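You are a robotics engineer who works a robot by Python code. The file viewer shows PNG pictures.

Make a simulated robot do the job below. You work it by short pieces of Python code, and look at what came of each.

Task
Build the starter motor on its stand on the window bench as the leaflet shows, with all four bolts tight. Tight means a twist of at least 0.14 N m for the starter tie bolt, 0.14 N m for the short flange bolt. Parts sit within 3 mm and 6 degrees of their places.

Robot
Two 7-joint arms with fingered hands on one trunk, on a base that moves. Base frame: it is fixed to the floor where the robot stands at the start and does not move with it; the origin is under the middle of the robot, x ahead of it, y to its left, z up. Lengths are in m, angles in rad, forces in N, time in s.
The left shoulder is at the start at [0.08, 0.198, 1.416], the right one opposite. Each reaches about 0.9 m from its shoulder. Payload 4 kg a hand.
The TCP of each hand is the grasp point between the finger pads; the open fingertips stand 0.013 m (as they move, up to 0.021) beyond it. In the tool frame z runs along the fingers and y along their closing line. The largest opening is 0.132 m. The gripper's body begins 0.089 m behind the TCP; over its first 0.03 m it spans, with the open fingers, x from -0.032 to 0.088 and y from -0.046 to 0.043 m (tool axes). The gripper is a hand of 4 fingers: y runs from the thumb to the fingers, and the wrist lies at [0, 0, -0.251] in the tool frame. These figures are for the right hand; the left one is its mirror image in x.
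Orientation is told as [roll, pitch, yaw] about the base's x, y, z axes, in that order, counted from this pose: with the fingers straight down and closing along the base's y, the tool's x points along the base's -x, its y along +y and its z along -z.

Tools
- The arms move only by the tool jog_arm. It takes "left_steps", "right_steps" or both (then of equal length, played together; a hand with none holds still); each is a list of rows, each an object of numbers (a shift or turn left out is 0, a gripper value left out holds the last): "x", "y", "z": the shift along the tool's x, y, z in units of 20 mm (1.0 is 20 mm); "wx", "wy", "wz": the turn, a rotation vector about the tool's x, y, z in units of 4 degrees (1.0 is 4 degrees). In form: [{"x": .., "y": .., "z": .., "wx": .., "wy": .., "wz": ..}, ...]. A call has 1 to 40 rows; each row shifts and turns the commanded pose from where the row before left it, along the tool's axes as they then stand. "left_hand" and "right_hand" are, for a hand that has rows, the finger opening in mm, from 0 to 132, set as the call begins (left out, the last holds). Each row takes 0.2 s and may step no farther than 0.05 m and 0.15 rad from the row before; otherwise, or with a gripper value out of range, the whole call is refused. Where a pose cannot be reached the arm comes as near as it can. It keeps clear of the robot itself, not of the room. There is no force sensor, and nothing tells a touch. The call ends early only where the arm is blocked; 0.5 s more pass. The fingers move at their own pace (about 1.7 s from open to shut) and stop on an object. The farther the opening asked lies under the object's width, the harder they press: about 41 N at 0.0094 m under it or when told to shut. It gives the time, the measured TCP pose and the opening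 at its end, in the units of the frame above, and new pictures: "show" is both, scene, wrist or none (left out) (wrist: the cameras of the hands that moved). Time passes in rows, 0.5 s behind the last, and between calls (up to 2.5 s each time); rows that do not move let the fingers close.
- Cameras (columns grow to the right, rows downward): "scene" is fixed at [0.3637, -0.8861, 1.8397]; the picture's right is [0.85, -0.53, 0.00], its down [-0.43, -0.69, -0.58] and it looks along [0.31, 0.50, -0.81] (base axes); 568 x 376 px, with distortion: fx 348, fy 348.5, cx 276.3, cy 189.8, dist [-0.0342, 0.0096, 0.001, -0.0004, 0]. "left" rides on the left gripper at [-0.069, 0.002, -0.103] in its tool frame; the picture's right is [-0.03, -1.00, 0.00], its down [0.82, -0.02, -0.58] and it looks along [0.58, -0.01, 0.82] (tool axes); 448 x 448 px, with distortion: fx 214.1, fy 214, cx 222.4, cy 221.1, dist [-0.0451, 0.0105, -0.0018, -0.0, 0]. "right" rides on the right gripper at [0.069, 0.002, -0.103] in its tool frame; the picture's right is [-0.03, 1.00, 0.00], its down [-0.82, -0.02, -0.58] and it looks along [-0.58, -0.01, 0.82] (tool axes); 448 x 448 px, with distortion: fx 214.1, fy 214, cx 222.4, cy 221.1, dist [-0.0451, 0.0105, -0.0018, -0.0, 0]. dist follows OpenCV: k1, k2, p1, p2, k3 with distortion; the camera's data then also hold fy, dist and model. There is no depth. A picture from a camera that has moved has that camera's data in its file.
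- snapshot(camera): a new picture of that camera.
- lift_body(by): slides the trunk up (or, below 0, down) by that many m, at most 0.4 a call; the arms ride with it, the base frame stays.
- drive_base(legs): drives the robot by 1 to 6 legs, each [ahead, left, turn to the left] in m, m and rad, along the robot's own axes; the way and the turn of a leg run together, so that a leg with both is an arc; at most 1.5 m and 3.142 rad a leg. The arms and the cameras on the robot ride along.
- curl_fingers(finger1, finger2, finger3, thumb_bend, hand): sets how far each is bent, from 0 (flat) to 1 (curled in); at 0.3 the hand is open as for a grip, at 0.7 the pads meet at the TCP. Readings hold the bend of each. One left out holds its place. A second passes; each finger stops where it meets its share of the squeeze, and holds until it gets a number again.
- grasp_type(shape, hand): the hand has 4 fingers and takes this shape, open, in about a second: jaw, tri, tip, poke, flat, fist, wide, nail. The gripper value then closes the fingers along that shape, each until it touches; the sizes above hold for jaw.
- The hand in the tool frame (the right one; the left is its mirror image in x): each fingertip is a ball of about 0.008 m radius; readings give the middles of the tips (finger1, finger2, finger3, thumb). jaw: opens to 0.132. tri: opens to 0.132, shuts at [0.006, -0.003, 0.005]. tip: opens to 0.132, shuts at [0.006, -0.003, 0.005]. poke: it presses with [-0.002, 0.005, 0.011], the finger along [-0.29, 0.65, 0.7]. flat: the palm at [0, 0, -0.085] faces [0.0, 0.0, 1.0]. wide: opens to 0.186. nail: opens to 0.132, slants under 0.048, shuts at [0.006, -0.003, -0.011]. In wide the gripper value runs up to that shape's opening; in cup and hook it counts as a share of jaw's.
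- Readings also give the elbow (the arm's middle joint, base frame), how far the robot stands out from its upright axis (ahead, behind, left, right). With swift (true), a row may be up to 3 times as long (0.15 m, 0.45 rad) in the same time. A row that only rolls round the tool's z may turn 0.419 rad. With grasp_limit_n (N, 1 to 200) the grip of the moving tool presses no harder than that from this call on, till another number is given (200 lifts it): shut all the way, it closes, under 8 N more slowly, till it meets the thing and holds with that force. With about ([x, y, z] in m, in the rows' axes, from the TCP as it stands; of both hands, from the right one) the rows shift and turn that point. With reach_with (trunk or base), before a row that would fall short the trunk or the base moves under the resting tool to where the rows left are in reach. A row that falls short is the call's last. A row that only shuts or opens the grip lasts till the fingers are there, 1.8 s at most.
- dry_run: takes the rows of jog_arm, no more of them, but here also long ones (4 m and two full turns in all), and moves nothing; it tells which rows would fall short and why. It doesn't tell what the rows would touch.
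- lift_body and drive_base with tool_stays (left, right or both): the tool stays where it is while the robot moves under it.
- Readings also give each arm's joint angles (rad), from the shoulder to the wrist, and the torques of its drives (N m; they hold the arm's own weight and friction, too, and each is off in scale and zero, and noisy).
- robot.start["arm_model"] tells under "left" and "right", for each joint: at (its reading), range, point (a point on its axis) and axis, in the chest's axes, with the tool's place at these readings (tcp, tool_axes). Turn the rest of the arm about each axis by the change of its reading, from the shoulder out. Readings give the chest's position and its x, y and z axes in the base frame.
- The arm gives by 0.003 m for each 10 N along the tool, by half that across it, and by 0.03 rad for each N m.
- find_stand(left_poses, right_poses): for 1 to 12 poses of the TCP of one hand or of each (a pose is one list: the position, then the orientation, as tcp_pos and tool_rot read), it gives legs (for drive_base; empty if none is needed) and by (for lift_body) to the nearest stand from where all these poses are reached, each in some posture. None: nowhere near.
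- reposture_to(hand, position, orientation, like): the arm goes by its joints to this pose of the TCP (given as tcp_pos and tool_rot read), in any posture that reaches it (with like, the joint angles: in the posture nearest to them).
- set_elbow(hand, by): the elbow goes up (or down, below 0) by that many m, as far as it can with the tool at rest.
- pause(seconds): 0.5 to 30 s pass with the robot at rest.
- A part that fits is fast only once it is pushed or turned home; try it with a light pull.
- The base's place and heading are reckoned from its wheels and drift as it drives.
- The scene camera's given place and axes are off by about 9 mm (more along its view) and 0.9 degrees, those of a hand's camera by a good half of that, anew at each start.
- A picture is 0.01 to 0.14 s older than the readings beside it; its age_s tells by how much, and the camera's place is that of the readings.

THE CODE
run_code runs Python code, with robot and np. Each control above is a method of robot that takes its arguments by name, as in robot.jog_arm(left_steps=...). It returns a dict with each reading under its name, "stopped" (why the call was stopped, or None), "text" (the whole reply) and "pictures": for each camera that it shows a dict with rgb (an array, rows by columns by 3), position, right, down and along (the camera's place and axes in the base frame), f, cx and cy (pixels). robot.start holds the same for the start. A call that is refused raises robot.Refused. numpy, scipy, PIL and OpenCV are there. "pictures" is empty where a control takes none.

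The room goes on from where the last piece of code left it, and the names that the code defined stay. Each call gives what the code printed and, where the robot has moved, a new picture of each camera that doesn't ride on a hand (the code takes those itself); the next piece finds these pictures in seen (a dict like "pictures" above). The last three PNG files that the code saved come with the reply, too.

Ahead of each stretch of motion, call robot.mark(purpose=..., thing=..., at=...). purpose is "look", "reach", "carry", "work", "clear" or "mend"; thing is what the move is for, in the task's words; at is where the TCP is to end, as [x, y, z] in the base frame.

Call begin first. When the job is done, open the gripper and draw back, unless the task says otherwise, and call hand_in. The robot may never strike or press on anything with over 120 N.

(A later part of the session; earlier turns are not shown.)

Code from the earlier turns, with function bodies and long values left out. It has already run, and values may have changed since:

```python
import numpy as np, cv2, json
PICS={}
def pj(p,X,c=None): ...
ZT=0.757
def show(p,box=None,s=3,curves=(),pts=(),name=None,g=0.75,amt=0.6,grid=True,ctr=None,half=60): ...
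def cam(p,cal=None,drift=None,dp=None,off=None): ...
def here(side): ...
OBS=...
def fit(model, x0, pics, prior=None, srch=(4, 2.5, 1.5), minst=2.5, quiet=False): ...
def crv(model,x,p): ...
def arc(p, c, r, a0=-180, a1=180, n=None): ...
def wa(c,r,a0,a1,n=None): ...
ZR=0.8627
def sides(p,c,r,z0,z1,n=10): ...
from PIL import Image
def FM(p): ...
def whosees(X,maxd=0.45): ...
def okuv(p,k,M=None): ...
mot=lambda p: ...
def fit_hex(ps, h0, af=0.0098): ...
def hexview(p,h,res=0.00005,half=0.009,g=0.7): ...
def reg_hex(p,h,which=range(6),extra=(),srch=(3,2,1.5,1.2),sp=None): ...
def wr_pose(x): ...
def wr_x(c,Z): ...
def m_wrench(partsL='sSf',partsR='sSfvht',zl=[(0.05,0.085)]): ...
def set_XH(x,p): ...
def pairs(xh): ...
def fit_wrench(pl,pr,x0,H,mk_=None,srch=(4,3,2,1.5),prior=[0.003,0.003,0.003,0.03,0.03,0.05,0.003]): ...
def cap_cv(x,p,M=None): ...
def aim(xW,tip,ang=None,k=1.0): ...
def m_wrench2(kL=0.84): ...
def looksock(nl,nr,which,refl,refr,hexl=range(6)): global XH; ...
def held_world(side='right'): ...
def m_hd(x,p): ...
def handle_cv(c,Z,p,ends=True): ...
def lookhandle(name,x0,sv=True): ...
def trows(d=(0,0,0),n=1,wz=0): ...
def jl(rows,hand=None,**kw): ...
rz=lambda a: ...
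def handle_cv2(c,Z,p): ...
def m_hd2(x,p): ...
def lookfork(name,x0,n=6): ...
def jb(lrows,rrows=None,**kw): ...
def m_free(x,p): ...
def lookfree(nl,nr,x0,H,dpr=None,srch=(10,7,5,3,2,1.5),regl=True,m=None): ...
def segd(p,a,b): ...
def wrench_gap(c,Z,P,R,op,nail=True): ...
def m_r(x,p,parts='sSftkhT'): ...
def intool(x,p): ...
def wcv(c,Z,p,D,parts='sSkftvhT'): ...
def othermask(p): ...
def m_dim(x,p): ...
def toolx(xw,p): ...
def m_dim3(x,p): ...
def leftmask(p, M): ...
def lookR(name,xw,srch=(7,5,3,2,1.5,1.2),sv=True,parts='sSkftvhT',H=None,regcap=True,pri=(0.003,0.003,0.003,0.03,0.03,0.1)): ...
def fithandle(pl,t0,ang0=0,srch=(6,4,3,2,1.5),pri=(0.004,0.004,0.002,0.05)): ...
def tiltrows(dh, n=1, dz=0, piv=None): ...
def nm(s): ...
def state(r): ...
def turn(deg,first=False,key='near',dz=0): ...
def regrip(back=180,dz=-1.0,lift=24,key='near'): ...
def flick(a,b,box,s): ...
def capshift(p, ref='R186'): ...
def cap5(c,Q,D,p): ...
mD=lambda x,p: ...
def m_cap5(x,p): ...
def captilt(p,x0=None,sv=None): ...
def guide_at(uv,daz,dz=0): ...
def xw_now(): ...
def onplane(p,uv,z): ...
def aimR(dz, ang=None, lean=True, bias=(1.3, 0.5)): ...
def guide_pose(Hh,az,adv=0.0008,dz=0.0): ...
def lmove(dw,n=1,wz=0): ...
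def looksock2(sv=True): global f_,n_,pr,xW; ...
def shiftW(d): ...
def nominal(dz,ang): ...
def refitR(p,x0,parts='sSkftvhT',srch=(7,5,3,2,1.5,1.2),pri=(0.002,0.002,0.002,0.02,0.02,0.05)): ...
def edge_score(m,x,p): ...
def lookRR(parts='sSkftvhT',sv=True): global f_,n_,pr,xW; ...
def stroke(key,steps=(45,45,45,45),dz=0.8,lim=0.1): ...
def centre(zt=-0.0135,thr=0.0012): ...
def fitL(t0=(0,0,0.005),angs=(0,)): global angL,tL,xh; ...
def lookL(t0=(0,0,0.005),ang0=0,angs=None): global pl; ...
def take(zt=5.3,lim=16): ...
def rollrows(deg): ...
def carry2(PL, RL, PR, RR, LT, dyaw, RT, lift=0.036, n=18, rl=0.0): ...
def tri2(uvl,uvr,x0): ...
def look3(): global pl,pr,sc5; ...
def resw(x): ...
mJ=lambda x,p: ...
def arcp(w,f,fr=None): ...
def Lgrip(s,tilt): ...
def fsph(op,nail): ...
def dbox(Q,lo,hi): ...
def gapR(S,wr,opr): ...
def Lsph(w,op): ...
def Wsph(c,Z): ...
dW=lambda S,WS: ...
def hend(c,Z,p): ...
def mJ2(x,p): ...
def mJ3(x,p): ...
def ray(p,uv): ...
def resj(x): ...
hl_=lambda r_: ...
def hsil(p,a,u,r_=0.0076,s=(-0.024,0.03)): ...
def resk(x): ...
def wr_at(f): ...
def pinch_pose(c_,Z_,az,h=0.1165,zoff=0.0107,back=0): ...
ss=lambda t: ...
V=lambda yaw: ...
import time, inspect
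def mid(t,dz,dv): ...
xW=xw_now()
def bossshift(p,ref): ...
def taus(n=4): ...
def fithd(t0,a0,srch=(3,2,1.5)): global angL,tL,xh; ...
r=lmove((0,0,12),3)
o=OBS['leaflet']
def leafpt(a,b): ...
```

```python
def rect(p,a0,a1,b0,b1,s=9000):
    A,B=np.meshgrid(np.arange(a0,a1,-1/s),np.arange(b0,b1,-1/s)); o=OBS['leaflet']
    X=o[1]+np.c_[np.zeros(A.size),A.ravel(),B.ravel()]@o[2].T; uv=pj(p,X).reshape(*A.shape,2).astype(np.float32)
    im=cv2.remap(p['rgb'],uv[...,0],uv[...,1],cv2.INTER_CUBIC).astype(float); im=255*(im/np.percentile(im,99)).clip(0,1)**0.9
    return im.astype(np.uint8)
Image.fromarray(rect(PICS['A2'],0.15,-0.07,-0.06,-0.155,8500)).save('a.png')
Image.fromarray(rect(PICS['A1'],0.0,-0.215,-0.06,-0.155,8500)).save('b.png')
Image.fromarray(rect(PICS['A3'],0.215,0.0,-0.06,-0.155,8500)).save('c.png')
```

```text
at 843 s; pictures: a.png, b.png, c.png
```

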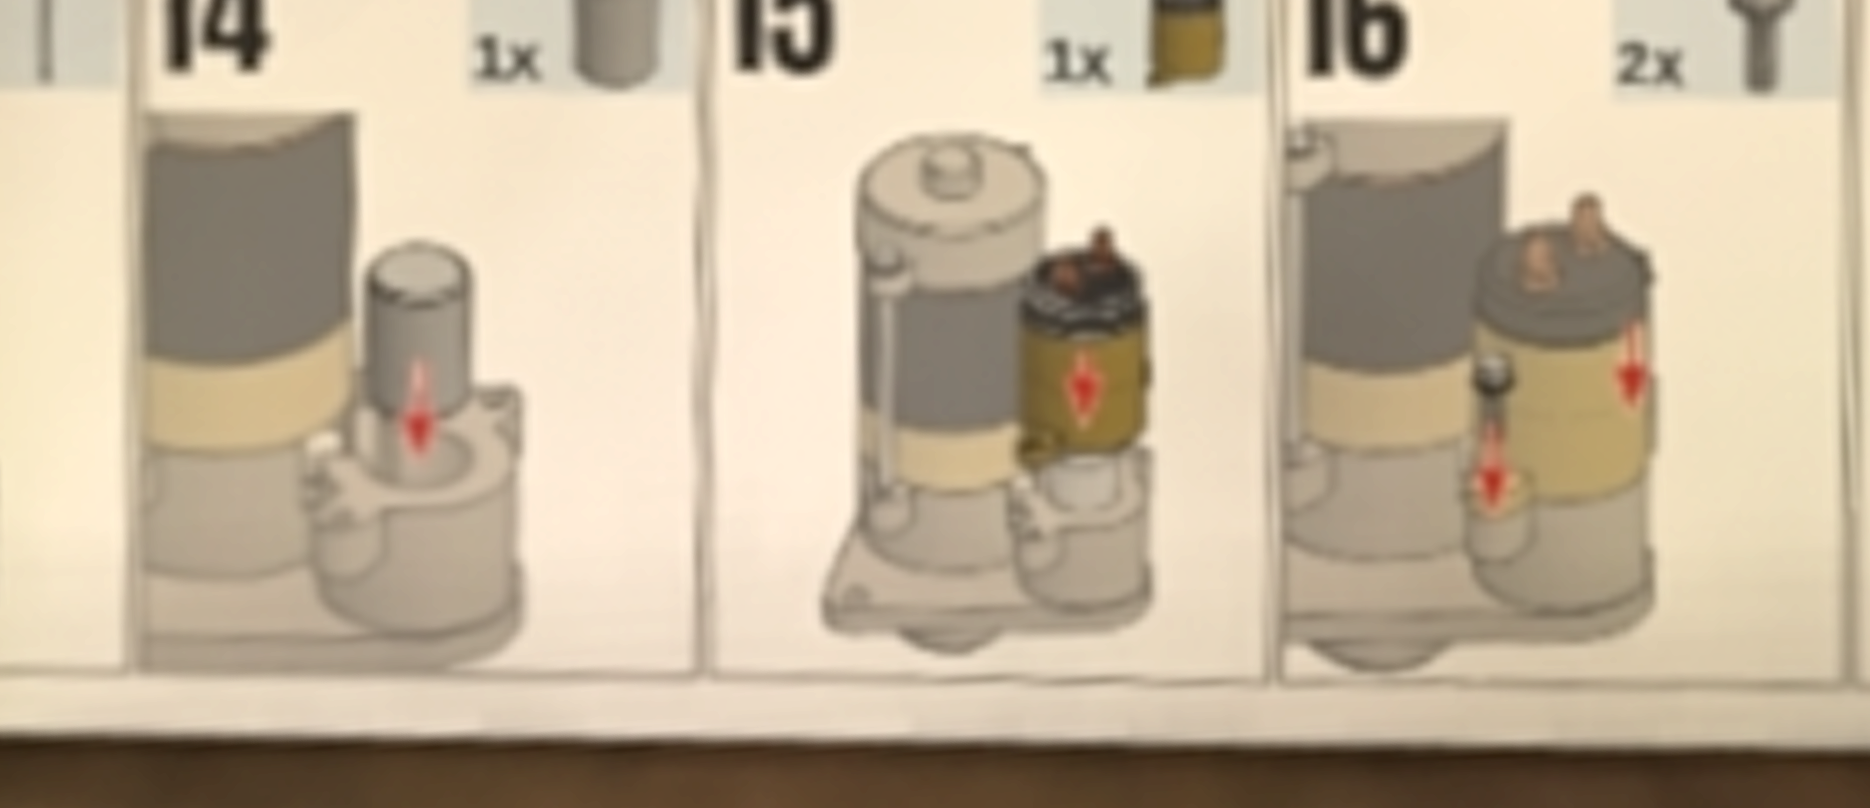

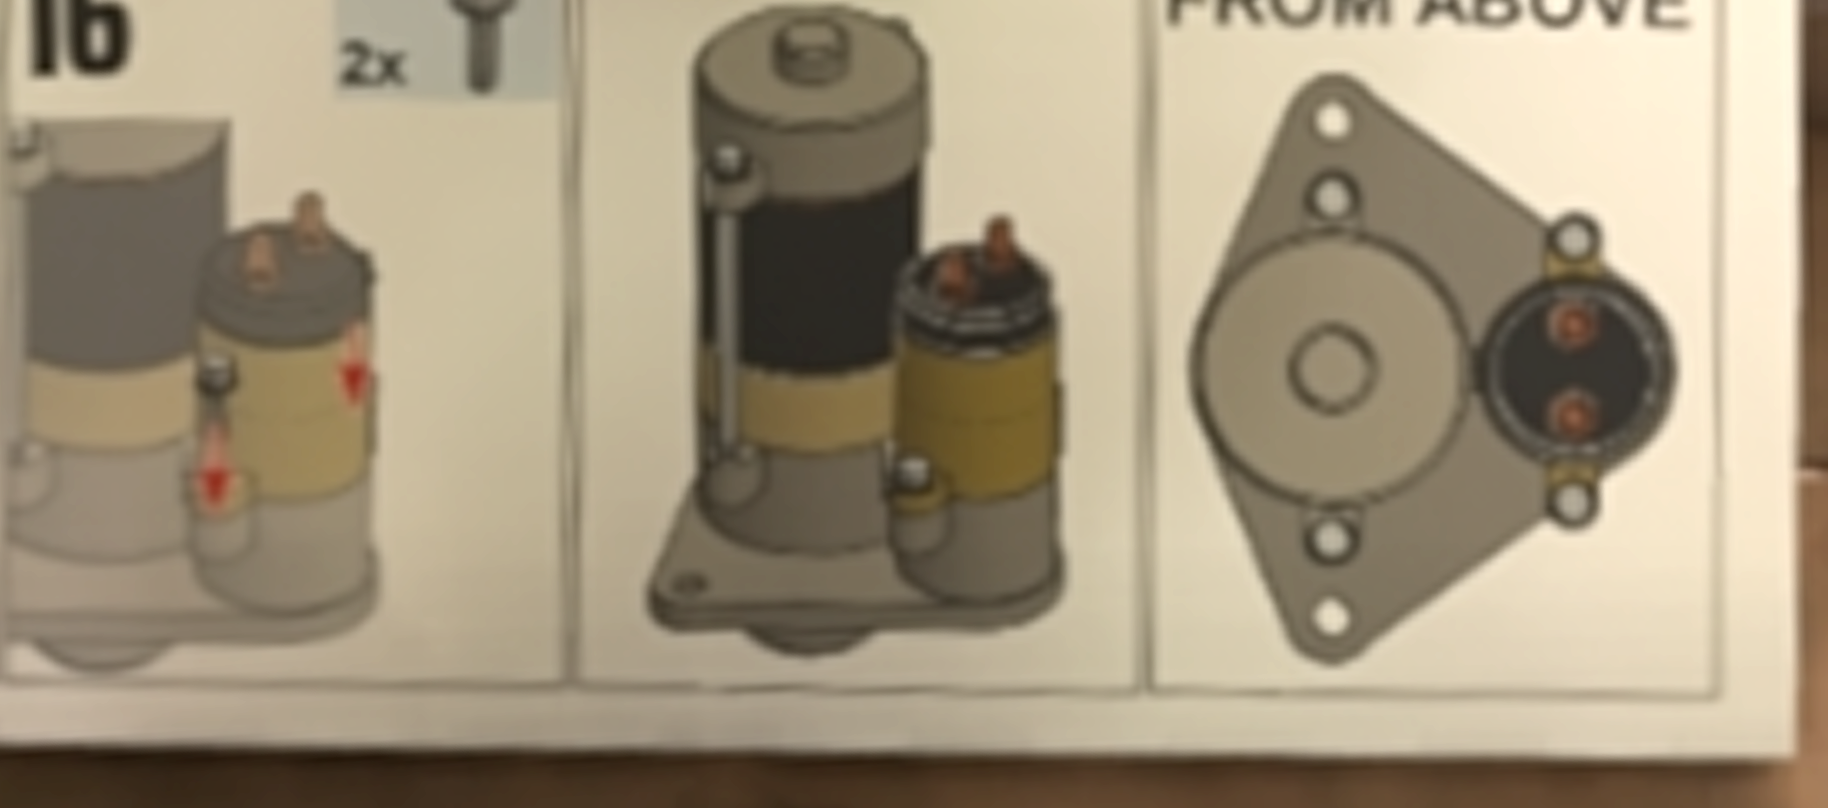

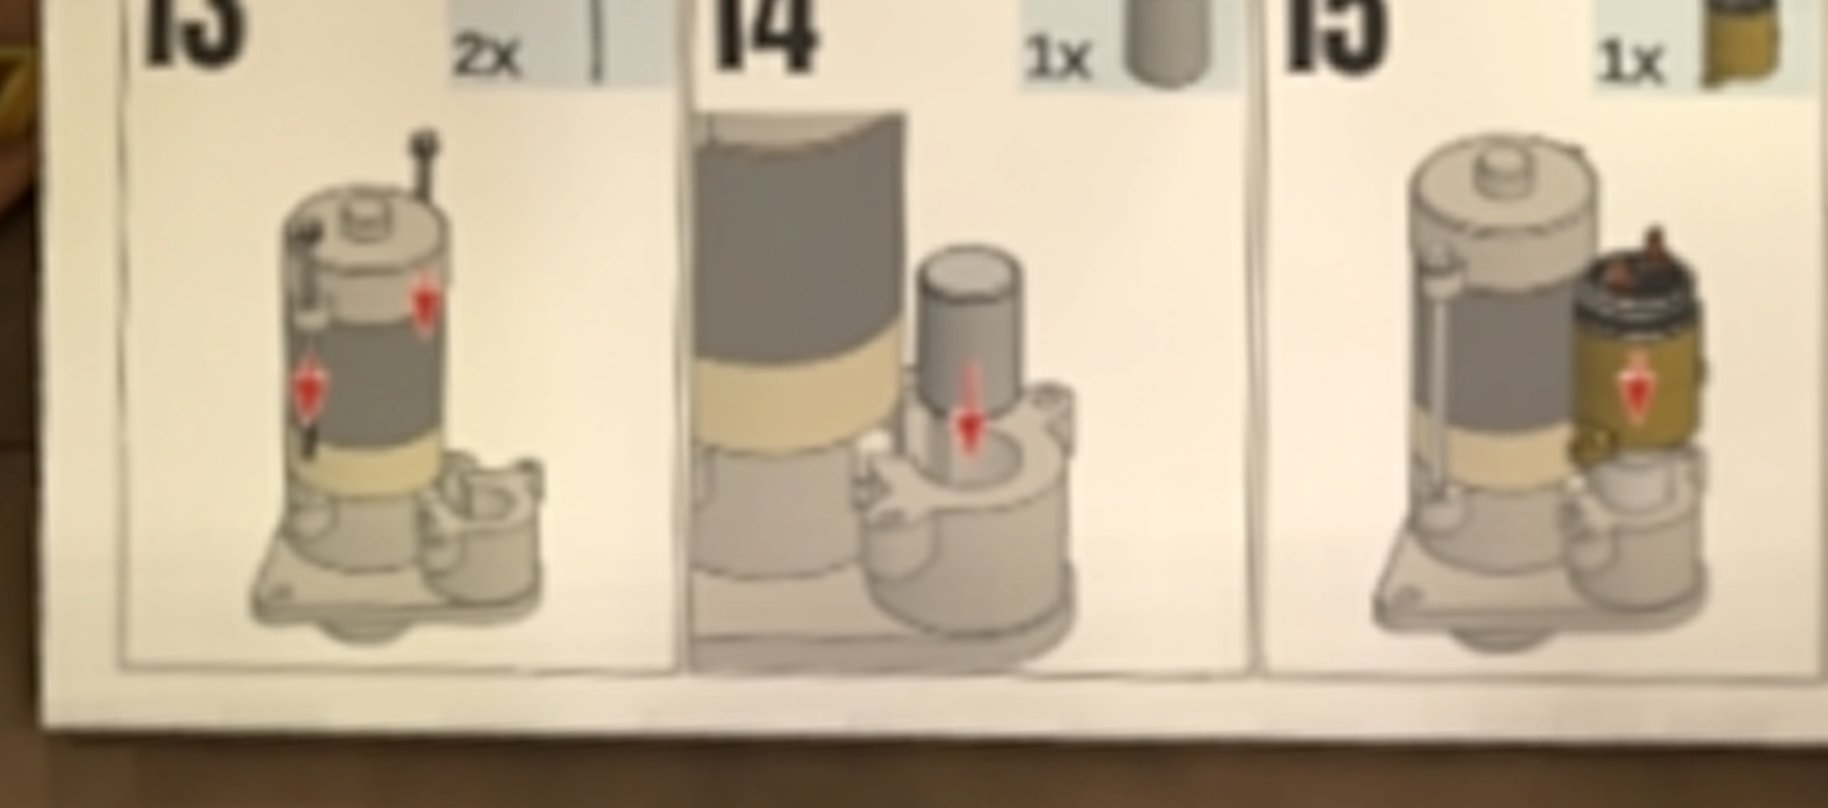

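```python
for nm_,X in (('plunger',np.array([0.81,-0.625,0.785])),('solenoid',np.array([0.665,-0.355,0.80])),('bolts',np.array([0.572,-0.85,0.80])),('bore',np.array([0.642,-0.5432,0.8627]))):
    c=[k for k in whosees(X,0.36) if k[4]==0]; c.sort(key=lambda k:k[2]); print(nm_,[(k[0],k[1],float(k[2]),k[3]) for k in c[:22]])
```

```text
plunger [('R64', [275.0, 12.0], 0.2, [0.84, -0.66, 0.98]), ('R16', [379.0, 121.0], 0.21, [0.93, -0.66, 0.96]), ('R17', [377.0, 118.0], 0.21, [0.93, -0.66, 0.96]), ('R89', [255.0, 336.0], 0.22, [0.68, -0.77, 0.88]), ('R90', [254.0, 337.0], 0.22, [0.68, -0.77, 0.88]), ('R91', [254.0, 337.0], 0.22, [0.68, -0.77, 0.88]), ('R15', [357.0, 112.0], 0.23, [0.93, -0.65, 0.98]), ('R61', [271.0, 24.0], 0.23, [0.84, -0.66, 1.0]), ('R88', [249.0, 288.0], 0.24, [0.68, -0.77, 0.93]), ('R18', [347.0, 109.0], 0.25, [0.93, -0.65, 1.0]), ('R14', [201.0, 185.0], 0.29, [0.68, -0.64, 1.05]), ('R77', [246.0, 88.0], 0.29, [0.87, -0.75, 1.05]), ('R78', [244.0, 88.0], 0.29, [0.86, -0.75, 1.05]), ('R24', [104.0, 174.0], 0.3, [0.64, -0.68, 1.03]), ('R25', [104.0, 175.0], 0.3, [0.64, -0.68, 1.03]), ('R26', [104.0, 174.0], 0.3, [0.64, -0.68, 1.03]), ('R27', [104.0, 175.0], 0.3, [0.64, -0.68, 1.03]), ('R28', [104.0, 175.0], 0.3, [0.64, -0.68, 1.03]), ('R79', [105.0, 50.0], 0.3, [0.71, -0.74, 1.05]), ('R65', [217.0, 115.0], 0.31, [0.77, -0.62, 1.09]), ('L22', [347.0, 268.0], 0.32, [0.64, -0.43, 0.97]), ('R34', [16.0, 176.0], 0.32, [0.58, -0.56, 1.0])]
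solenoid [('L69', [176.0, 376.0], 0.17, [0.63, -0.19, 0.85]), ('L67', [183.0, 316.0], 0.18, [0.63, -0.19, 0.85]), ('L68', [177.0, 370.0], 0.18, [0.63, -0.19, 0.86]), ('L70', [181.0, 354.0], 0.18, [0.63, -0.19, 0.87]), ('L17', [367.0, 143.0], 0.21, [0.57, -0.43, 0.97]), ('L73', [353.0, 11.0], 0.21, [0.63, -0.41, 1.0]), ('L16', [360.0, 139.0], 0.22, [0.57, -0.43, 0.98]), ('L18', [306.0, 69.0], 0.23, [0.61, -0.4, 1.02]), ('R22', [348.0, 108.0], 0.23, [0.58, -0.44, 1.0]), ('R23', [348.0, 107.0], 0.23, [0.58, -0.44, 1.0]), ('L24', [238.0, 176.0], 0.24, [0.64, -0.26, 1.02]), ('L25', [238.0, 176.0], 0.24, [0.64, -0.26, 1.02]), ('L26', [238.0, 176.0], 0.24, [0.64, -0.26, 1.02]), ('L27', [238.0, 176.0], 0.24, [0.64, -0.26, 1.02]), ('L28', [239.0, 177.0], 0.24, [0.64, -0.26, 1.02]), ('L29', [240.0, 177.0], 0.24, [0.64, -0.26, 1.02]), ('L30', [240.0, 177.0], 0.24, [0.64, -0.26, 1.02]), ('L31', [240.0, 177.0], 0.24, [0.64, -0.26, 1.02]), ('L57', [269.0, 163.0], 0.24, [0.56, -0.29, 1.01]), ('L58', [269.0, 162.0], 0.24, [0.56, -0.29, 1.01]), ('L59', [269.0, 162.0], 0.24, [0.56, -0.29, 1.01]), ('L60', [269.0, 162.0], 0.24, [0.56, -0.29, 1.01])]
bolts [('R9', [70.0, 24.0], 0.14, [0.54, -0.79, 0.92]), ('R2', [303.0, 102.0], 0.3, [0.64, -0.93, 1.09]), ('R92', [252.0, 220.0], 0.34, [0.4, -0.96, 1.08])]
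bore [('R35', [152.0, 174.0], 0.14, [0.58, -0.56, 0.98]), ('R36', [154.0, 176.0], 0.14, [0.58, -0.56, 0.98]), ('R37', [155.0, 176.0], 0.14, [0.58, -0.56, 0.98]), ('R38', [152.0, 176.0], 0.14, [0.58, -0.56, 0.98]), ('R39', [152.0, 175.0], 0.14, [0.58, -0.56, 0.98]), ('R34', [162.0, 168.0], 0.15, [0.58, -0.56, 1.0]), ('L22', [215.0, 267.0], 0.16, [0.64, -0.43, 0.97]), ('L23', [215.0, 267.0], 0.16, [0.64, -0.43, 0.97]), ('L47', [112.0, 178.0], 0.16, [0.59, -0.48, 1.0]), ('L21', [217.0, 250.0], 0.17, [0.64, -0.43, 0.99]), ('R23', [147.0, 228.0], 0.18, [0.58, -0.44, 1.0]), ('L35', [128.0, 177.0], 0.18, [0.58, -0.47, 1.01]), ('L63', [177.0, 235.0], 0.18, [0.61, -0.41, 0.98]), ('L73', [197.0, 245.0], 0.19, [0.63, -0.41, 1.0]), ('L90', [133.0, 160.0], 0.19, [0.58, -0.47, 1.03]), ('R120', [139.0, 246.0], 0.2, [0.48, -0.47, 0.95]), ('R121', [137.0, 251.0], 0.2, [0.48, -0.47, 0.95]), ('R135', [294.0, 238.0], 0.2, [0.8, -0.48, 0.96]), ('R136', [294.0, 238.0], 0.2, [0.8, -0.48, 0.96]), ('R137', [295.0, 239.0], 0.2, [0.81, -0.48, 0.96]), ('R138', [296.0, 245.0], 0.2, [0.81, -0.48, 0.95]), ('L15', [157.0, 215.0], 0.21, [0.57, -0.44, 1.03])]
at 843 s; pictures: none, as the robot has not moved
```

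```python
def tile(lst,X,half=40,s=6,g=0.75,cv=None,cols=4):
    ims=[show(PICS[n] if isinstance(n,str) else n,ctr=X,half=half,s=s,g=g,curves=(cv(PICS[n] if isinstance(n,str) else n) if cv else ())) for n in lst]
    for im,n in zip(ims,lst): cv2.putText(im,n if isinstance(n,str) else n['name'],(40,im.shape[0]-10),0,0.7,(255,255,0),2)
    while len(ims)%cols: ims.append(np.zeros_like(ims[0]))
    return np.vstack([np.hstack(ims[i:i+cols]) for i in range(0,len(ims),cols)])
Image.fromarray(tile(['R64','R16','R89','R88','R14','R77','R24','L22'],np.array([0.81,-0.625,0.785]),half=40,s=6)).save('a.png')
Image.fromarray(tile(['L69','L67','L17','L18','R22','L24','L57','L322'],np.array([0.665,-0.355,0.805]),half=80,s=3)).save('b.png')
Image.fromarray(np.vstack([tile(['R9','R2','R92','L307'],np.array([0.572,-0.85,0.80]),half=60,s=4),tile(['R35','L22','R120','R135'],np.array([0.642,-0.5432,0.8627]),half=80,s=3)])).save('c.png')
```

```text
at 843 s; pictures: a.png, b.png, c.png
```

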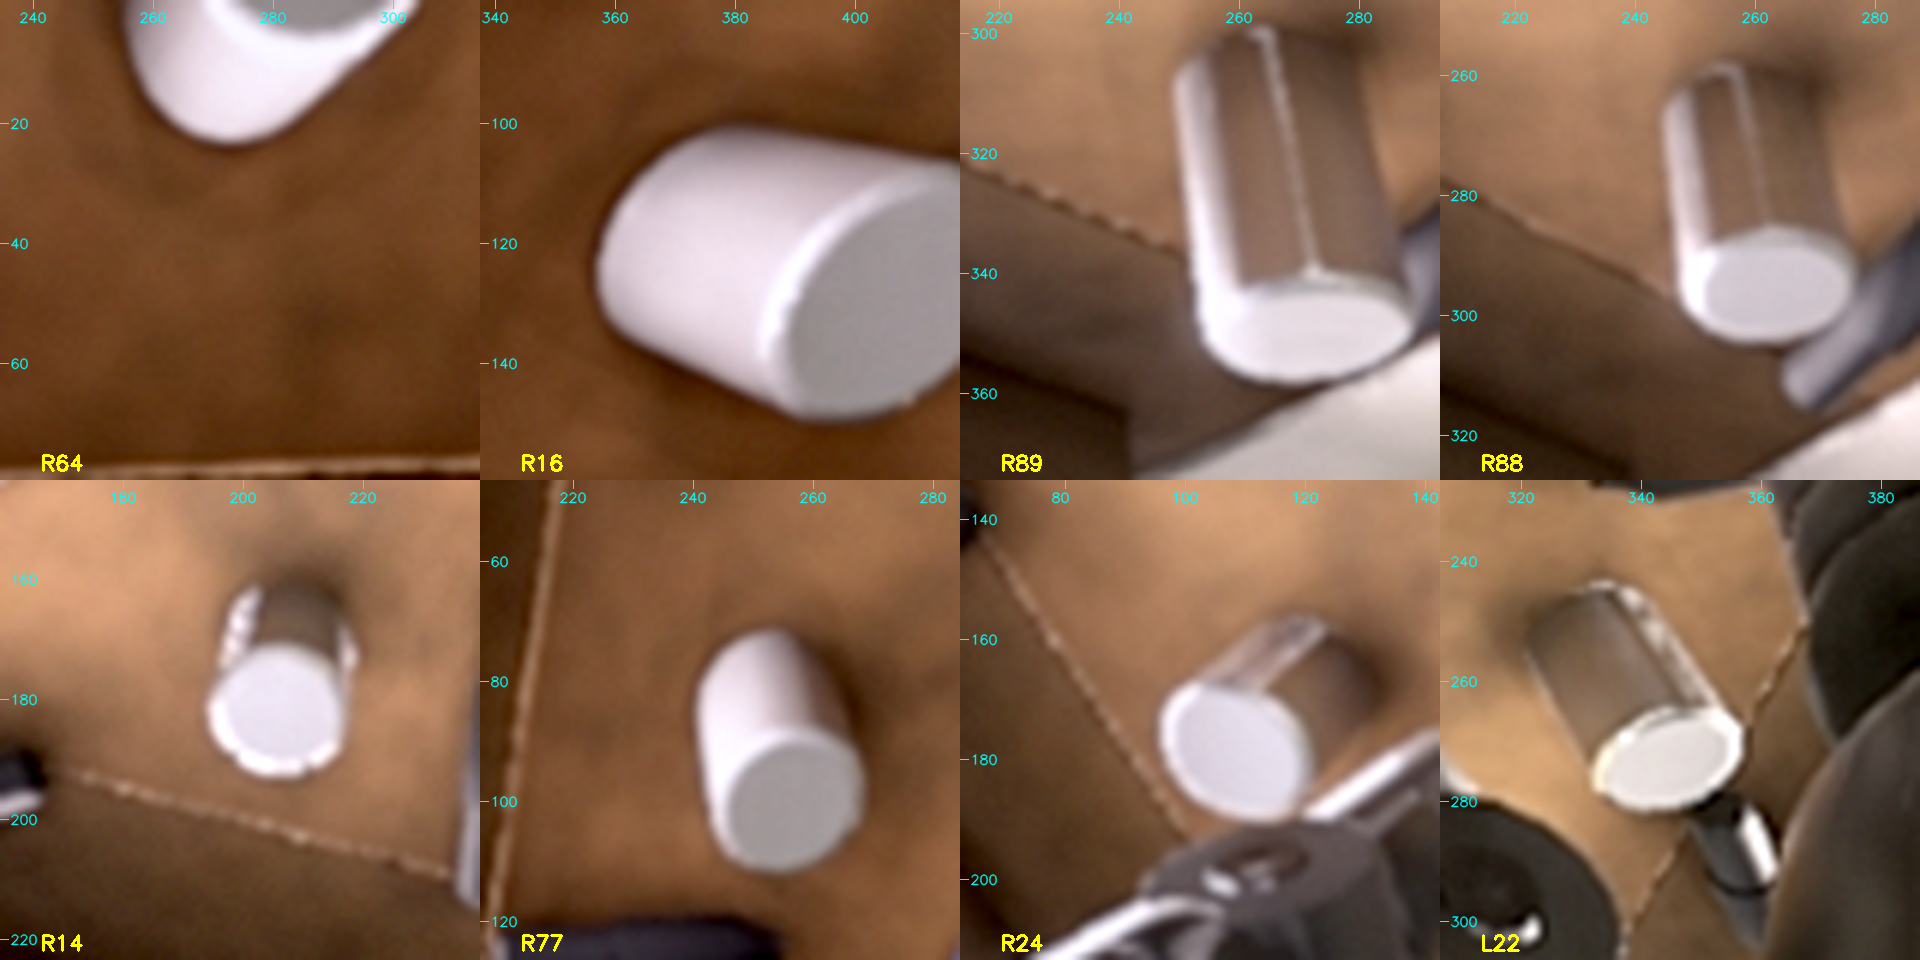

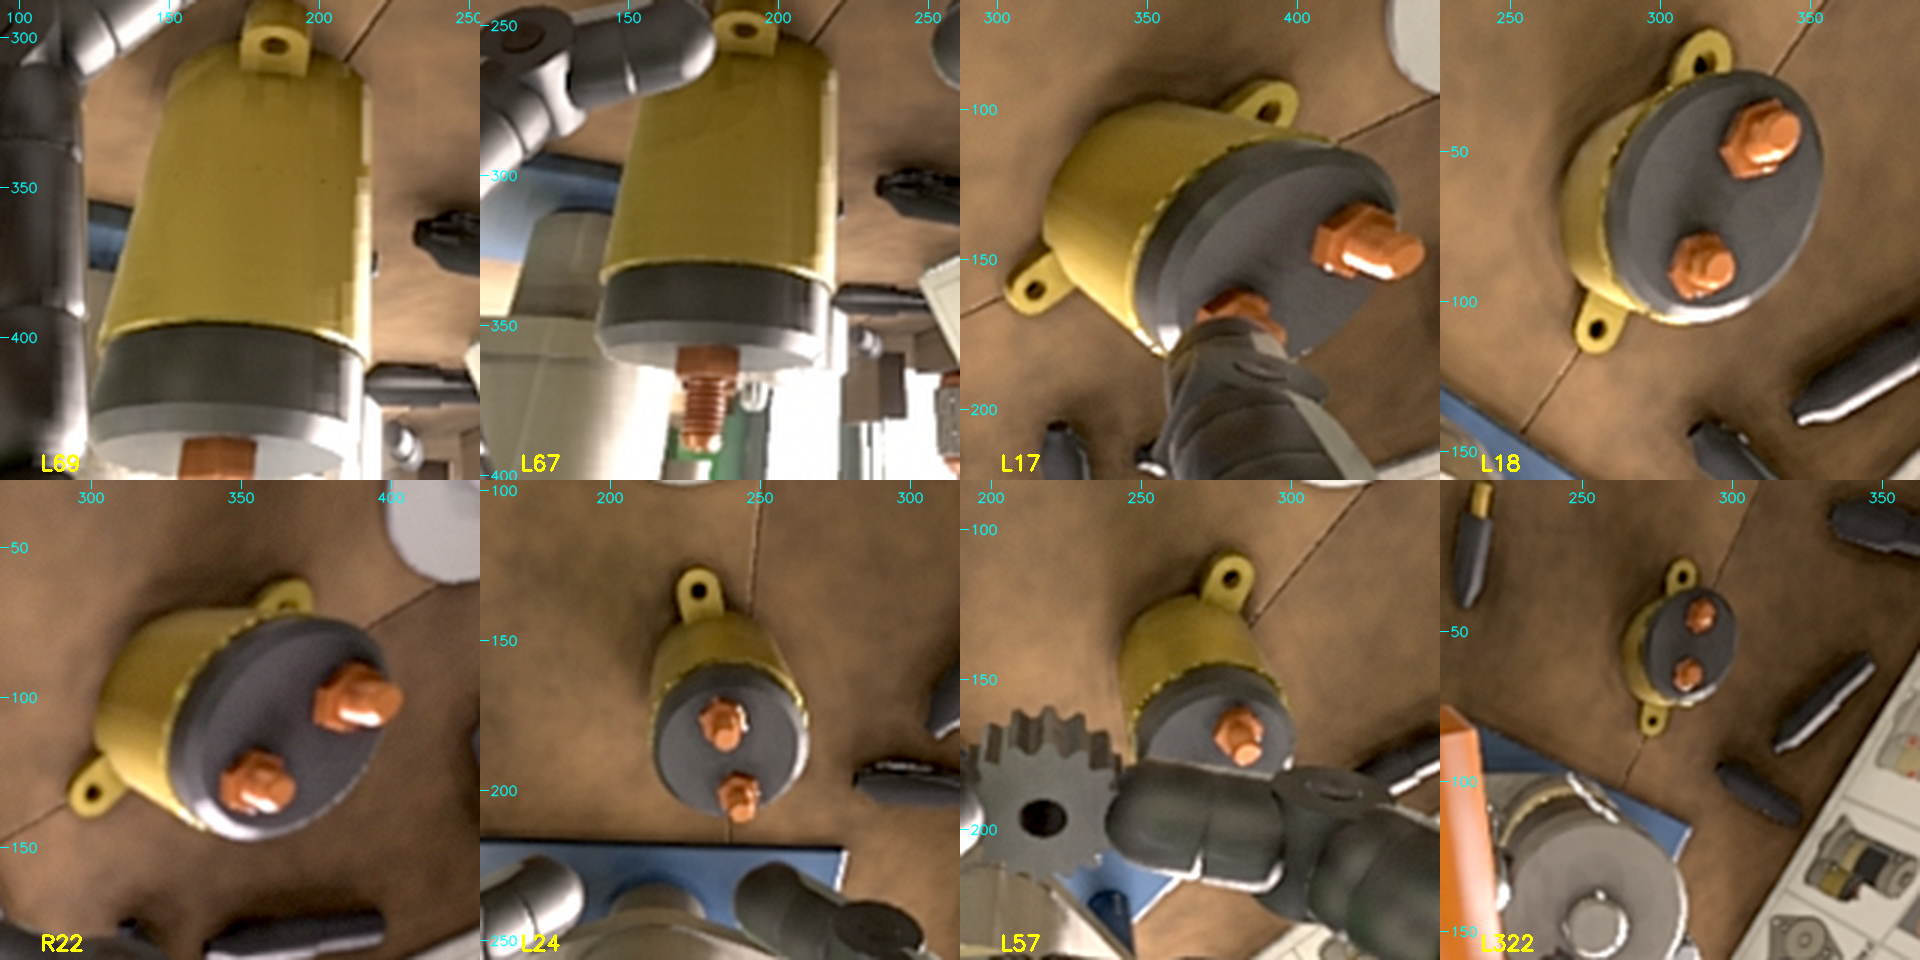

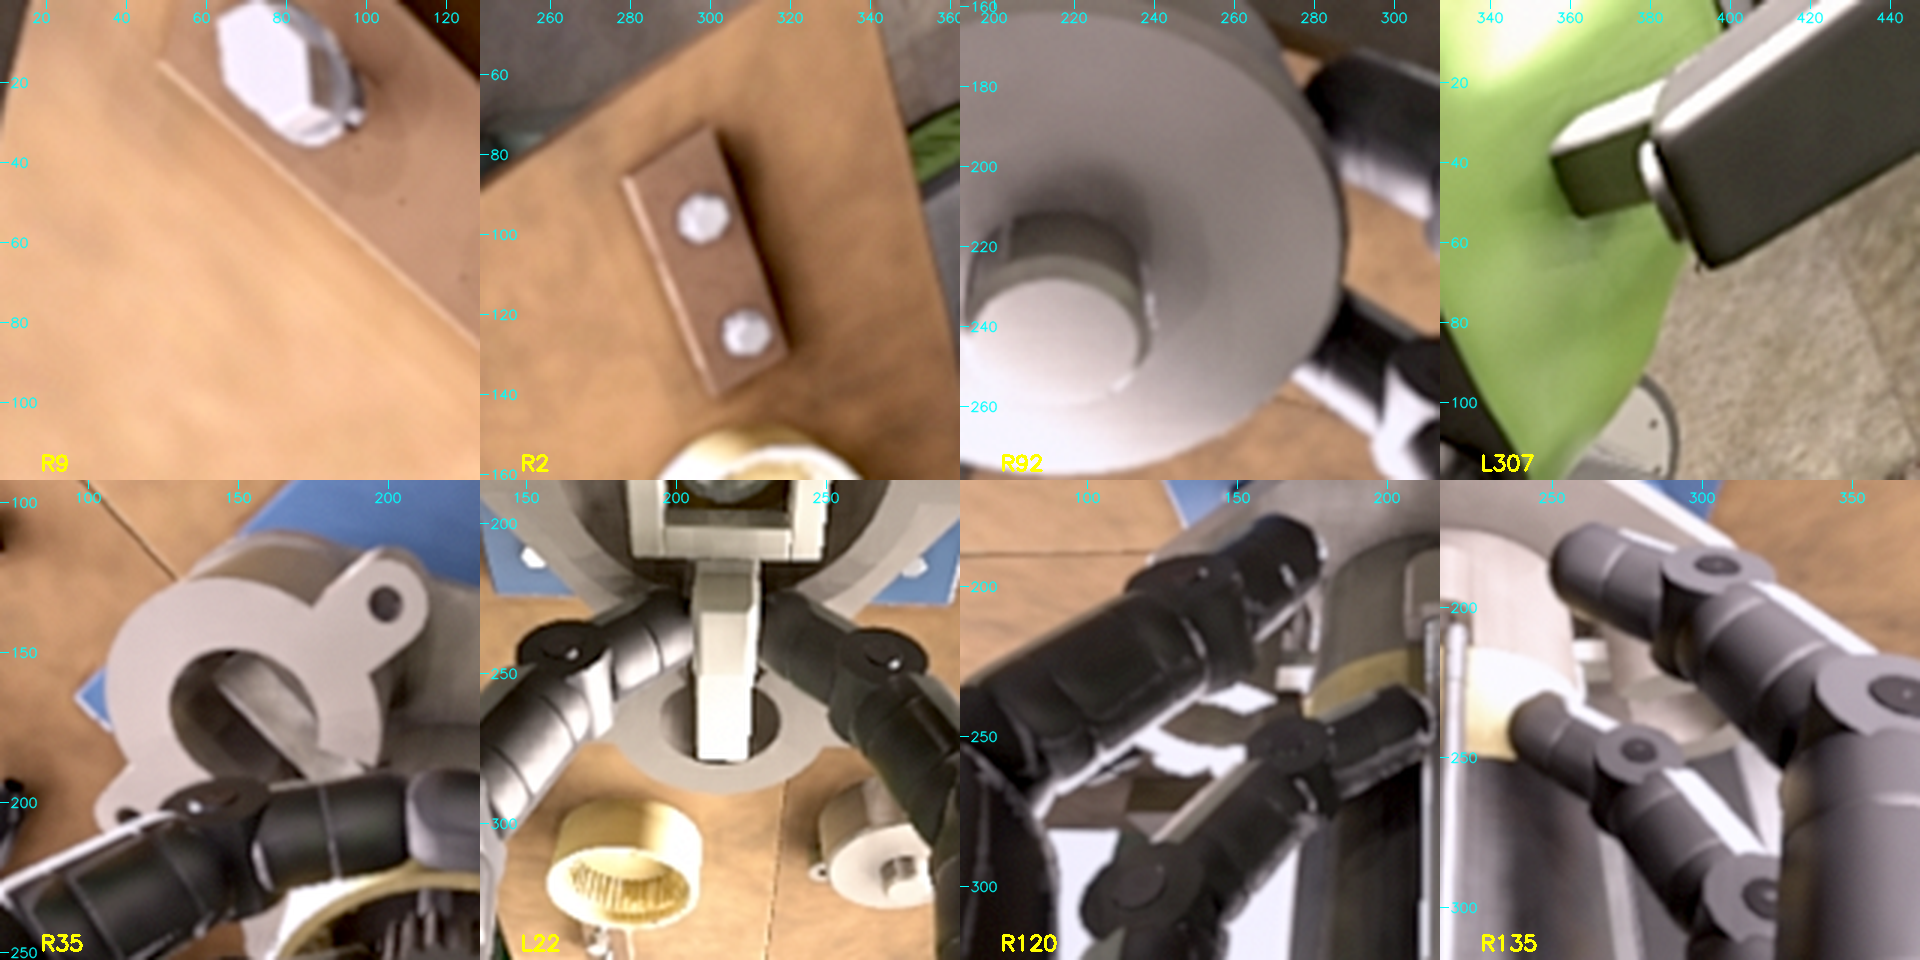

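```python
import types
L=[]
for k,v in list(globals().items()):
    if isinstance(v,types.FunctionType) and v.__code__.co_filename.startswith('code'):
        L.append(k+'('+','.join(v.__code__.co_varnames[:v.__code__.co_argcount])+')')
print(' '.join(L))
```

```text
snap(cam,n) crop(p,x0,y0,x1,y1,s,name,gamma) K(p) Rc(p) ray(p,uv) onz(p,uv,z) proj(p,X) tri(obs) uc(X,Y,x0,y0,s) fk_chest(side,q,full) rpy2R(r) R2rpy(R) b2w(u,v,z) w2b(P) upd(r) pose(side) bpose() leg_to(u,v,th,frm) onplane(p,uv,z) shot(side,name,n) slerpR(A,B,t) dense(wps,blend,n) sample(wps,v,w,blend,ramp,nrows) torows(start,seq) toolR(yaw,tilt,roll,side) dry(side,wps) viewpose(v,d) mid(t,dz,dv) run(side,rows,hand) err(side,tg) move(side,wps,hand,v,w,blend,ramp,nrows,quiet) mark(purpose,thing,at) sharp(a,sig,amt) stretch(a,lo,hi,g) zoom(a,x0,y0,x1,y1,s,name,g,amt) move2(lw,rw,lh,rh,v,w,blend,ramp,check) BP(u,v,z,yaw,tilt,side,roll) dry2(side,wps) driftT(d) cam(p,cal,drift,dp,off) pj(p,X,c) und(p,uv) bz(p,uv,z,c) tr(obs) ortho(p,z,u0,u1,v0,v1,res,interp,img) fingermask(p) hp(g,m,s1,s2) woodortho(p,z,reg,res) match_table(pa,pb,z,reg,res,half,srch,thr,step) m(x,p) leafplane(lp) leaf_ortho(p,res) subpix(c,thr,mincurv) match_leaf(pa,pb,half,srch,thr,step) addm(kind,a,b) solveBA(verbose,freecal,names,stands) tcp_of(p,drift,dp,off) circ(c,r,n,R,a0,a1) ballsil(p,c,r) show(p,box,s,curves,pts,name,g,amt,grid,ctr,half) tipsils(p) gradmap(names) handeye(s,c) tipres(cal,zt,cs,ret) fuse(p) here(side) TR(yaw,tilt,side,roll) W(u,v,z,yaw,tilt,side,roll) chest() d_box(X,c,R,h) d_cyl(X,u,v,r,top) cardbox(u,v,yaw,w,L) handspheres(side,w) ikstep(side,q,P,R,it) plan(side,wps,hand,skip,dry,start,ch,q) werr(side,tg) go(side,wps) go2(lw,rw) mk(purpose,thing,at) drive_to(pts) footprint(p) overlap(p,q) link(n,k,srch,refs) reloc(names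,srch,k) dryrows(side,rows) edgepts(p,C,srch,pol,sig) fit(model,x0,pics,prior,srch,minst,quiet) crv(model,x,p) arc(p,c,r,a0,a1,n) sides(p,c,r,z0,z1,n) m_pin(x,p) wa(c,r,a0,a1,n) m_hous(x,p) m_floor(x,p) WP(pt,off,yaw,tilt,side,roll) curl(side,near,far) toolpt(side,uv,xplane) posed(local,x) held(fn) f_pin(q,y) f_pin2(q,y) m_rim(x,p,side) vis_h(keep) m2(x,p) m_h2(x,p) reg(p,curves,srch,sp,sr,quiet) m_ps(x,p) seg(a,b,n,m) fork_local(y,o) m_fork(x,p) pinchmask(p) shot2(side,name,n,heldr) rigid(localfn) mf(x,p) intool(x,p) fromtool(g,p) WG(g,t,yaw,Rr) hcurves(spec) mf2(x,p) m_ring(x,p) grip(side,mm,lim) axi(fn) f_ring(q) Gz(side,yaw,off) f_ring2(q) leafimg(a0,a1,b0,b1,names,res) gridimg(im,name,step) ringc(p) m_car(x,p) f_car(q,a,pins) shaft(q,z0,z1,r) m_rs(x,p) f_c2(q,a,r,L) Gof(x,p,yaw) f_c3(q,a,r,L) m_pins(x,p) polar(p,c,z,r0,r1,nr,na) m_rec(x,p) phase(p,c,z,n,r0,r1,a0,wd) gear(c,tau,a0,a1,ro,ri) m_pl(x,p) lookpl(name,x0,side,sh,extra,pair) m_cov(x,p) brushpts(x) m_plh(x,p) Gpl(x,p,bias) ringreg(p,a0,a1,extra) m_rsL(x,p) m_pin1(x,p) ontoolx(p,uv,xx) lookring(name,G,tau,ex,sh) fingmask(p,pad) vis(p,C,M) regring(p,held,extra,bot) chat(b,z) nm(s) orth2(n,z,u0,u1,v0,v1,res,name,marks) _hs0(side,w) up(w,dz,d) rel2(dl,dr,fl,fr,v) Gfrom(side) shot3(side,name,n,heldr) lookR(name,xw,srch,sv,parts,H,regcap,pri) handgap(sl,sr,wl,wr) rows2(lw,rw,dl,dr,v,w,blend,ramp,sync) regringL(p,held,srch) m_pin2(x,p) lookL(t0,ang0,angs) m_cov2(x,p) lookcov(n,x0) m_cov3(x,p) m_covh(x,p) m_cov4(x,p) m_boss(x,p) m_cov5(x,p) cardfit(obs,x0) scene(name) setcard(x) ev(side,wps,st,b,q,hand,name) cardgrip(x,back) track(side,q,seq) cardcurves(x) pan(i,j,res) m_yk(x,p) feas(side,P,R,q0,n,seed,marg) Rz_(a) basepose() chat3(u,v,h,dz) ride(w,b1,b0,dz) arcpath(b0,b1,n) simdrive(pts,poses,qs,ws,b0,held,lim) m_yk2(x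,p) FM(p) f_yk(q,L) qpath(side,wps,start,ch,q,blend) j3pos(side,q) bodyguard(side,wps,blend,start) _go(side,wps,hand,v,w,blend,ramp,nrows,quiet,pre,post,start) _go2(lw,rw,lh,rh,v,w,blend,ramp,dl,dr,test) lookyk(nl,nr,sh) whosees(X,maxd) m_ar(x,p) f_ar(q,mode) heldclear(side,wps,H,blend) regyoke(p,top,extra,srch) f_ar2(q,zk,zb,zt,rk,zs) m_cb(x,p) lookar(nl,nr,gprev,tilt,dpl,dpr,low) f_t(qq) f_r(qq) f_t2(qq) armpose(x,P,R) hand_for(gB,B,rv) look4(nl,nr,pl,pr,gB,low) hand_top(top,rv) holder(k,yaw,ri,ro,w,z,t) m_pt(x,p) armpts(side) plate_local(q,h,ro,w,rh,R_,rim,which,hole,ri) m_pt0(x,p) _edgepts(p,C,srch,pol,sig) m_ptA(x,p) m_p2(x,p) f_pl(q) m_p6(x,p) lookP(name,hw) regtop(p,extra,top) m_p7(x,p) lookP2(name,prev,top,fr) box_edges(o,dim,sil) m_br(x,p,z,dim) holder_pose(ang,side,z,tilt) f_cap(q,H,Hb,rb,He,ro) m_cap(x,p) trunkd(side,q) guard(side,wps) m_brv(x,p) lookb(p,x0,F,sh) brush_model(x0,p,six,vism) pose6(g,p) g6(x,p) inhand(p,g,prior) m_ps4(x,p) slot(ang,h,r) brush_target(side,ang,h) holder_curves(ang,kind) holder_outline(ang) plate_feats(p,ang,rmax) lookslot(p,side,ang,srch,refit) topil(x) orange(p) capcurves(c,Z,p,H,Hb,rb,He,re,rh,both) m_cap2(x,p) m_cap3(x,p) m_cap6(x,p) legclear(b) ik1(side,w,b,q,dz,n) regL(p,top,srch) regR(p,extra,srch) capside(c,Z,p,H,He,Hb,e0) m_capLR(x,p) lookcap(nl,nr,top) bolt_curves(c,Z,p,af,hh,rf,tf,rs,L0,L1,tip,hexa) m_tb(x,p) m_b6(L1,tip,L0,hexa) margin(side,w,ch,q0) m_bolt(x,p) bolt_at(tip,yaw,g) shiftpx(a,b,box) cap_feats(p) m_ears(x,p) ear_outline(which,z,r) m_shank(zlo,zhi,tip,rs) looktip(pl,pr,which,x0) set_GT(x,pr) lookdeep(nl,nr,which,ref,x0) hole_ear(which) lookfoot(nl,nr,which,x0,zr,zl,ztip,dpr) lookfoot2(nl,nr,which,x0,dpr,zr,zl,useL,ztip) looktb(name,c0) rect_leaf(p,res) ZW(yaw) m_sock(x,p) RHm(az,pitch) RH(tip,az,xh) LH(tip,yaw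,dz) selfmotion(side,w,ch,q0,n) armgap(side,q,ch,names) restore(name) wr_curves(c,Z,p,D,parts,zr) m_wl(x,p) edge(v) m_wl2(x,p) m_w3(x,p,parts) tipcirc(p,rr) init_lying(p,uv_tip,uv_sl) okuv(p,k,M) wr_from(x,P,R) wr_R(c,Z,p,parts) fit_inhand(p,x0,parts,srch,name) RO(phi,az) byw(wrist,R) relp(b,x,y,z) armsph(side,q,ch,w) armarm(ql,qr,ch,wl,wr,held) mot(p) motor_feats(p,head) hexv(h,z,af) hexc(h,af,n) fit_hex(ps,h0,af) hexview(p,h,res,half,g) reg_hex(p,h,which,extra,srch,sp) wr_pose(x) wr_x(c,Z) m_wrench(partsL,partsR,zl) set_XH(x,p) pairs(xh) fit_wrench(pl,pr,x0,H,mk_,srch,prior) cap_cv(x,p,M) aim(xW,tip,ang,k) m_wrench2(kL) looksock(nl,nr,which,refl,refr,hexl) held_world(side) handle_cv(c,Z,p,ends) m_hd(x,p) lookhandle(name,x0,sv) trows(d,n,wz) jl(rows,hand) rz(a) handle_cv2(c,Z,p) m_hd2(x,p) lookfork(name,x0,n) jb(lrows,rrows) m_free(x,p) lookfree(nl,nr,x0,H,dpr,srch,regl,m) segd(p,a,b) wrench_gap(c,Z,P,R,op,nail) m_r(x,p,parts) wcv(c,Z,p,D,parts) othermask(p) m_dim(x,p) toolx(xw,p) m_dim3(x,p) leftmask(p,M) fithandle(pl,t0,ang0,srch,pri) tiltrows(dh,n,dz,piv) rollrows(deg) lookRR(parts,sv) regrip(back,dz,lift,key) take(zt,lim) state(r) turn(deg,first,key,dz) stroke(key,steps,dz,lim) flick(a,b,box,s) capshift(p,ref) cap5(c,Q,D,p) mD(x,p) m_cap5(x,p) captilt(p,x0,sv) guide_at(uv,daz,dz) xw_now() aimR(dz,ang,lean,bias) guide_pose(Hh,az,adv,dz) lmove(dw,n,wz) looksock2(sv) shiftW(d) nominal(dz,ang) refitR(p,x0,parts,srch,pri) edge_score(m,x,p) centre(zt,thr) fitL(t0,angs) carry2(PL,RL,PR,RR,LT,dyaw,RT,lift,n,rl) tri2(uvl,uvr,x0) resw(x) look3() mJ(x,p) Lgrip(s,tilt) arcp(w,f,fr) fsph(op,nail) dbox(Q,lo,hi) gapR(S,wr,opr) Lsph(w,op) Wsph(c,Z) dW(S,WS) hend(c,Z,p) mJ2(x,p) mJ3(x,p) resj(x) resh(x) hl_(r_) hsil(p,a,u,r_,s) resk(x) wr_at(f) pinch_pose(c_,Z_,az,h,zoff,back) ss(t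) V(yaw) bossshift(p,ref) taus(n) fithd(t0,a0,srch) leafpt(a,b) rect(p,a0,a1,b0,b1,s) tile(lst,X,half,s,g,cv,cols)
at 843 s; pictures: none, as the robot has not moved
```

```python
def m_plg(x,p):
    u,v,r,zt,ch=x; M=FM(p); c=np.array([u,v,0])
    cs=sides(p,c,r,ZT+0.008,zt-0.006,8)+[arc(p,[u,v,zt],r-ch,125,235,10),arc(p,[u,v,ZT+0.0015],r,-50,50,8)]
    return [okuv(p,k,M) for k in cs]
PP=[PICS[n] for n in ('R16','R89','R88','R14','R77','R24','R61','R15')]
xp=fit(m_plg,[0.81,-0.625,0.0138,0.805,0.001],PP,prior=[0.01,0.01,0.002,0.004,0.001],srch=(5,4,3,2,1.5))
Image.fromarray(tile(PP,np.array([0.81,-0.625,0.785]),half=40,s=6,cv=lambda p:crv(m_plg,xp,p))).save('a.png')
def m_seat(x,p):
    u,v,rs,ro,e,rh,yaw=x; c=np.array([u,v,ZR]); a=np.array([np.cos(yaw),np.sin(yaw),0]); M=FM(p)
    cs=[wa(c,rs,135,405),wa(c,ro,205,335),wa(c+a*e,rh,0,360,14),wa(c-a*e,rh,0,360,14)]
    return [okuv(p,k,M) for k in cs]
PS=[PICS[n] for n in ('R35','R34','L47','L35','L63','L73','R23','L15')]
xs=fit(m_seat,[0.642,-0.5432,0.0145,0.027,0.0369,0.0028,0],PS,prior=[0.002]*6+[0.02],srch=(4,3,2,1.5))
Image.fromarray(tile(PS,np.array([0.642,-0.5432,ZR]),half=80,s=3,cv=lambda p:crv(m_seat,xs,p))).save('b.png')
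```

```text
fit [ 805.6 -622.6   12.5  803.8    0.3] +- [0.29 0.15 0.12 0.37 0.44] rms px 0.52 n 124
fit [ 641.8 -543.1   14.7   27.1   37.     3.1   -4.6] +- [0.04 0.06 0.04 0.07 0.08 0.05 2.44] rms px 0.3 n 447
at 843 s; pictures: a.png, b.png
```

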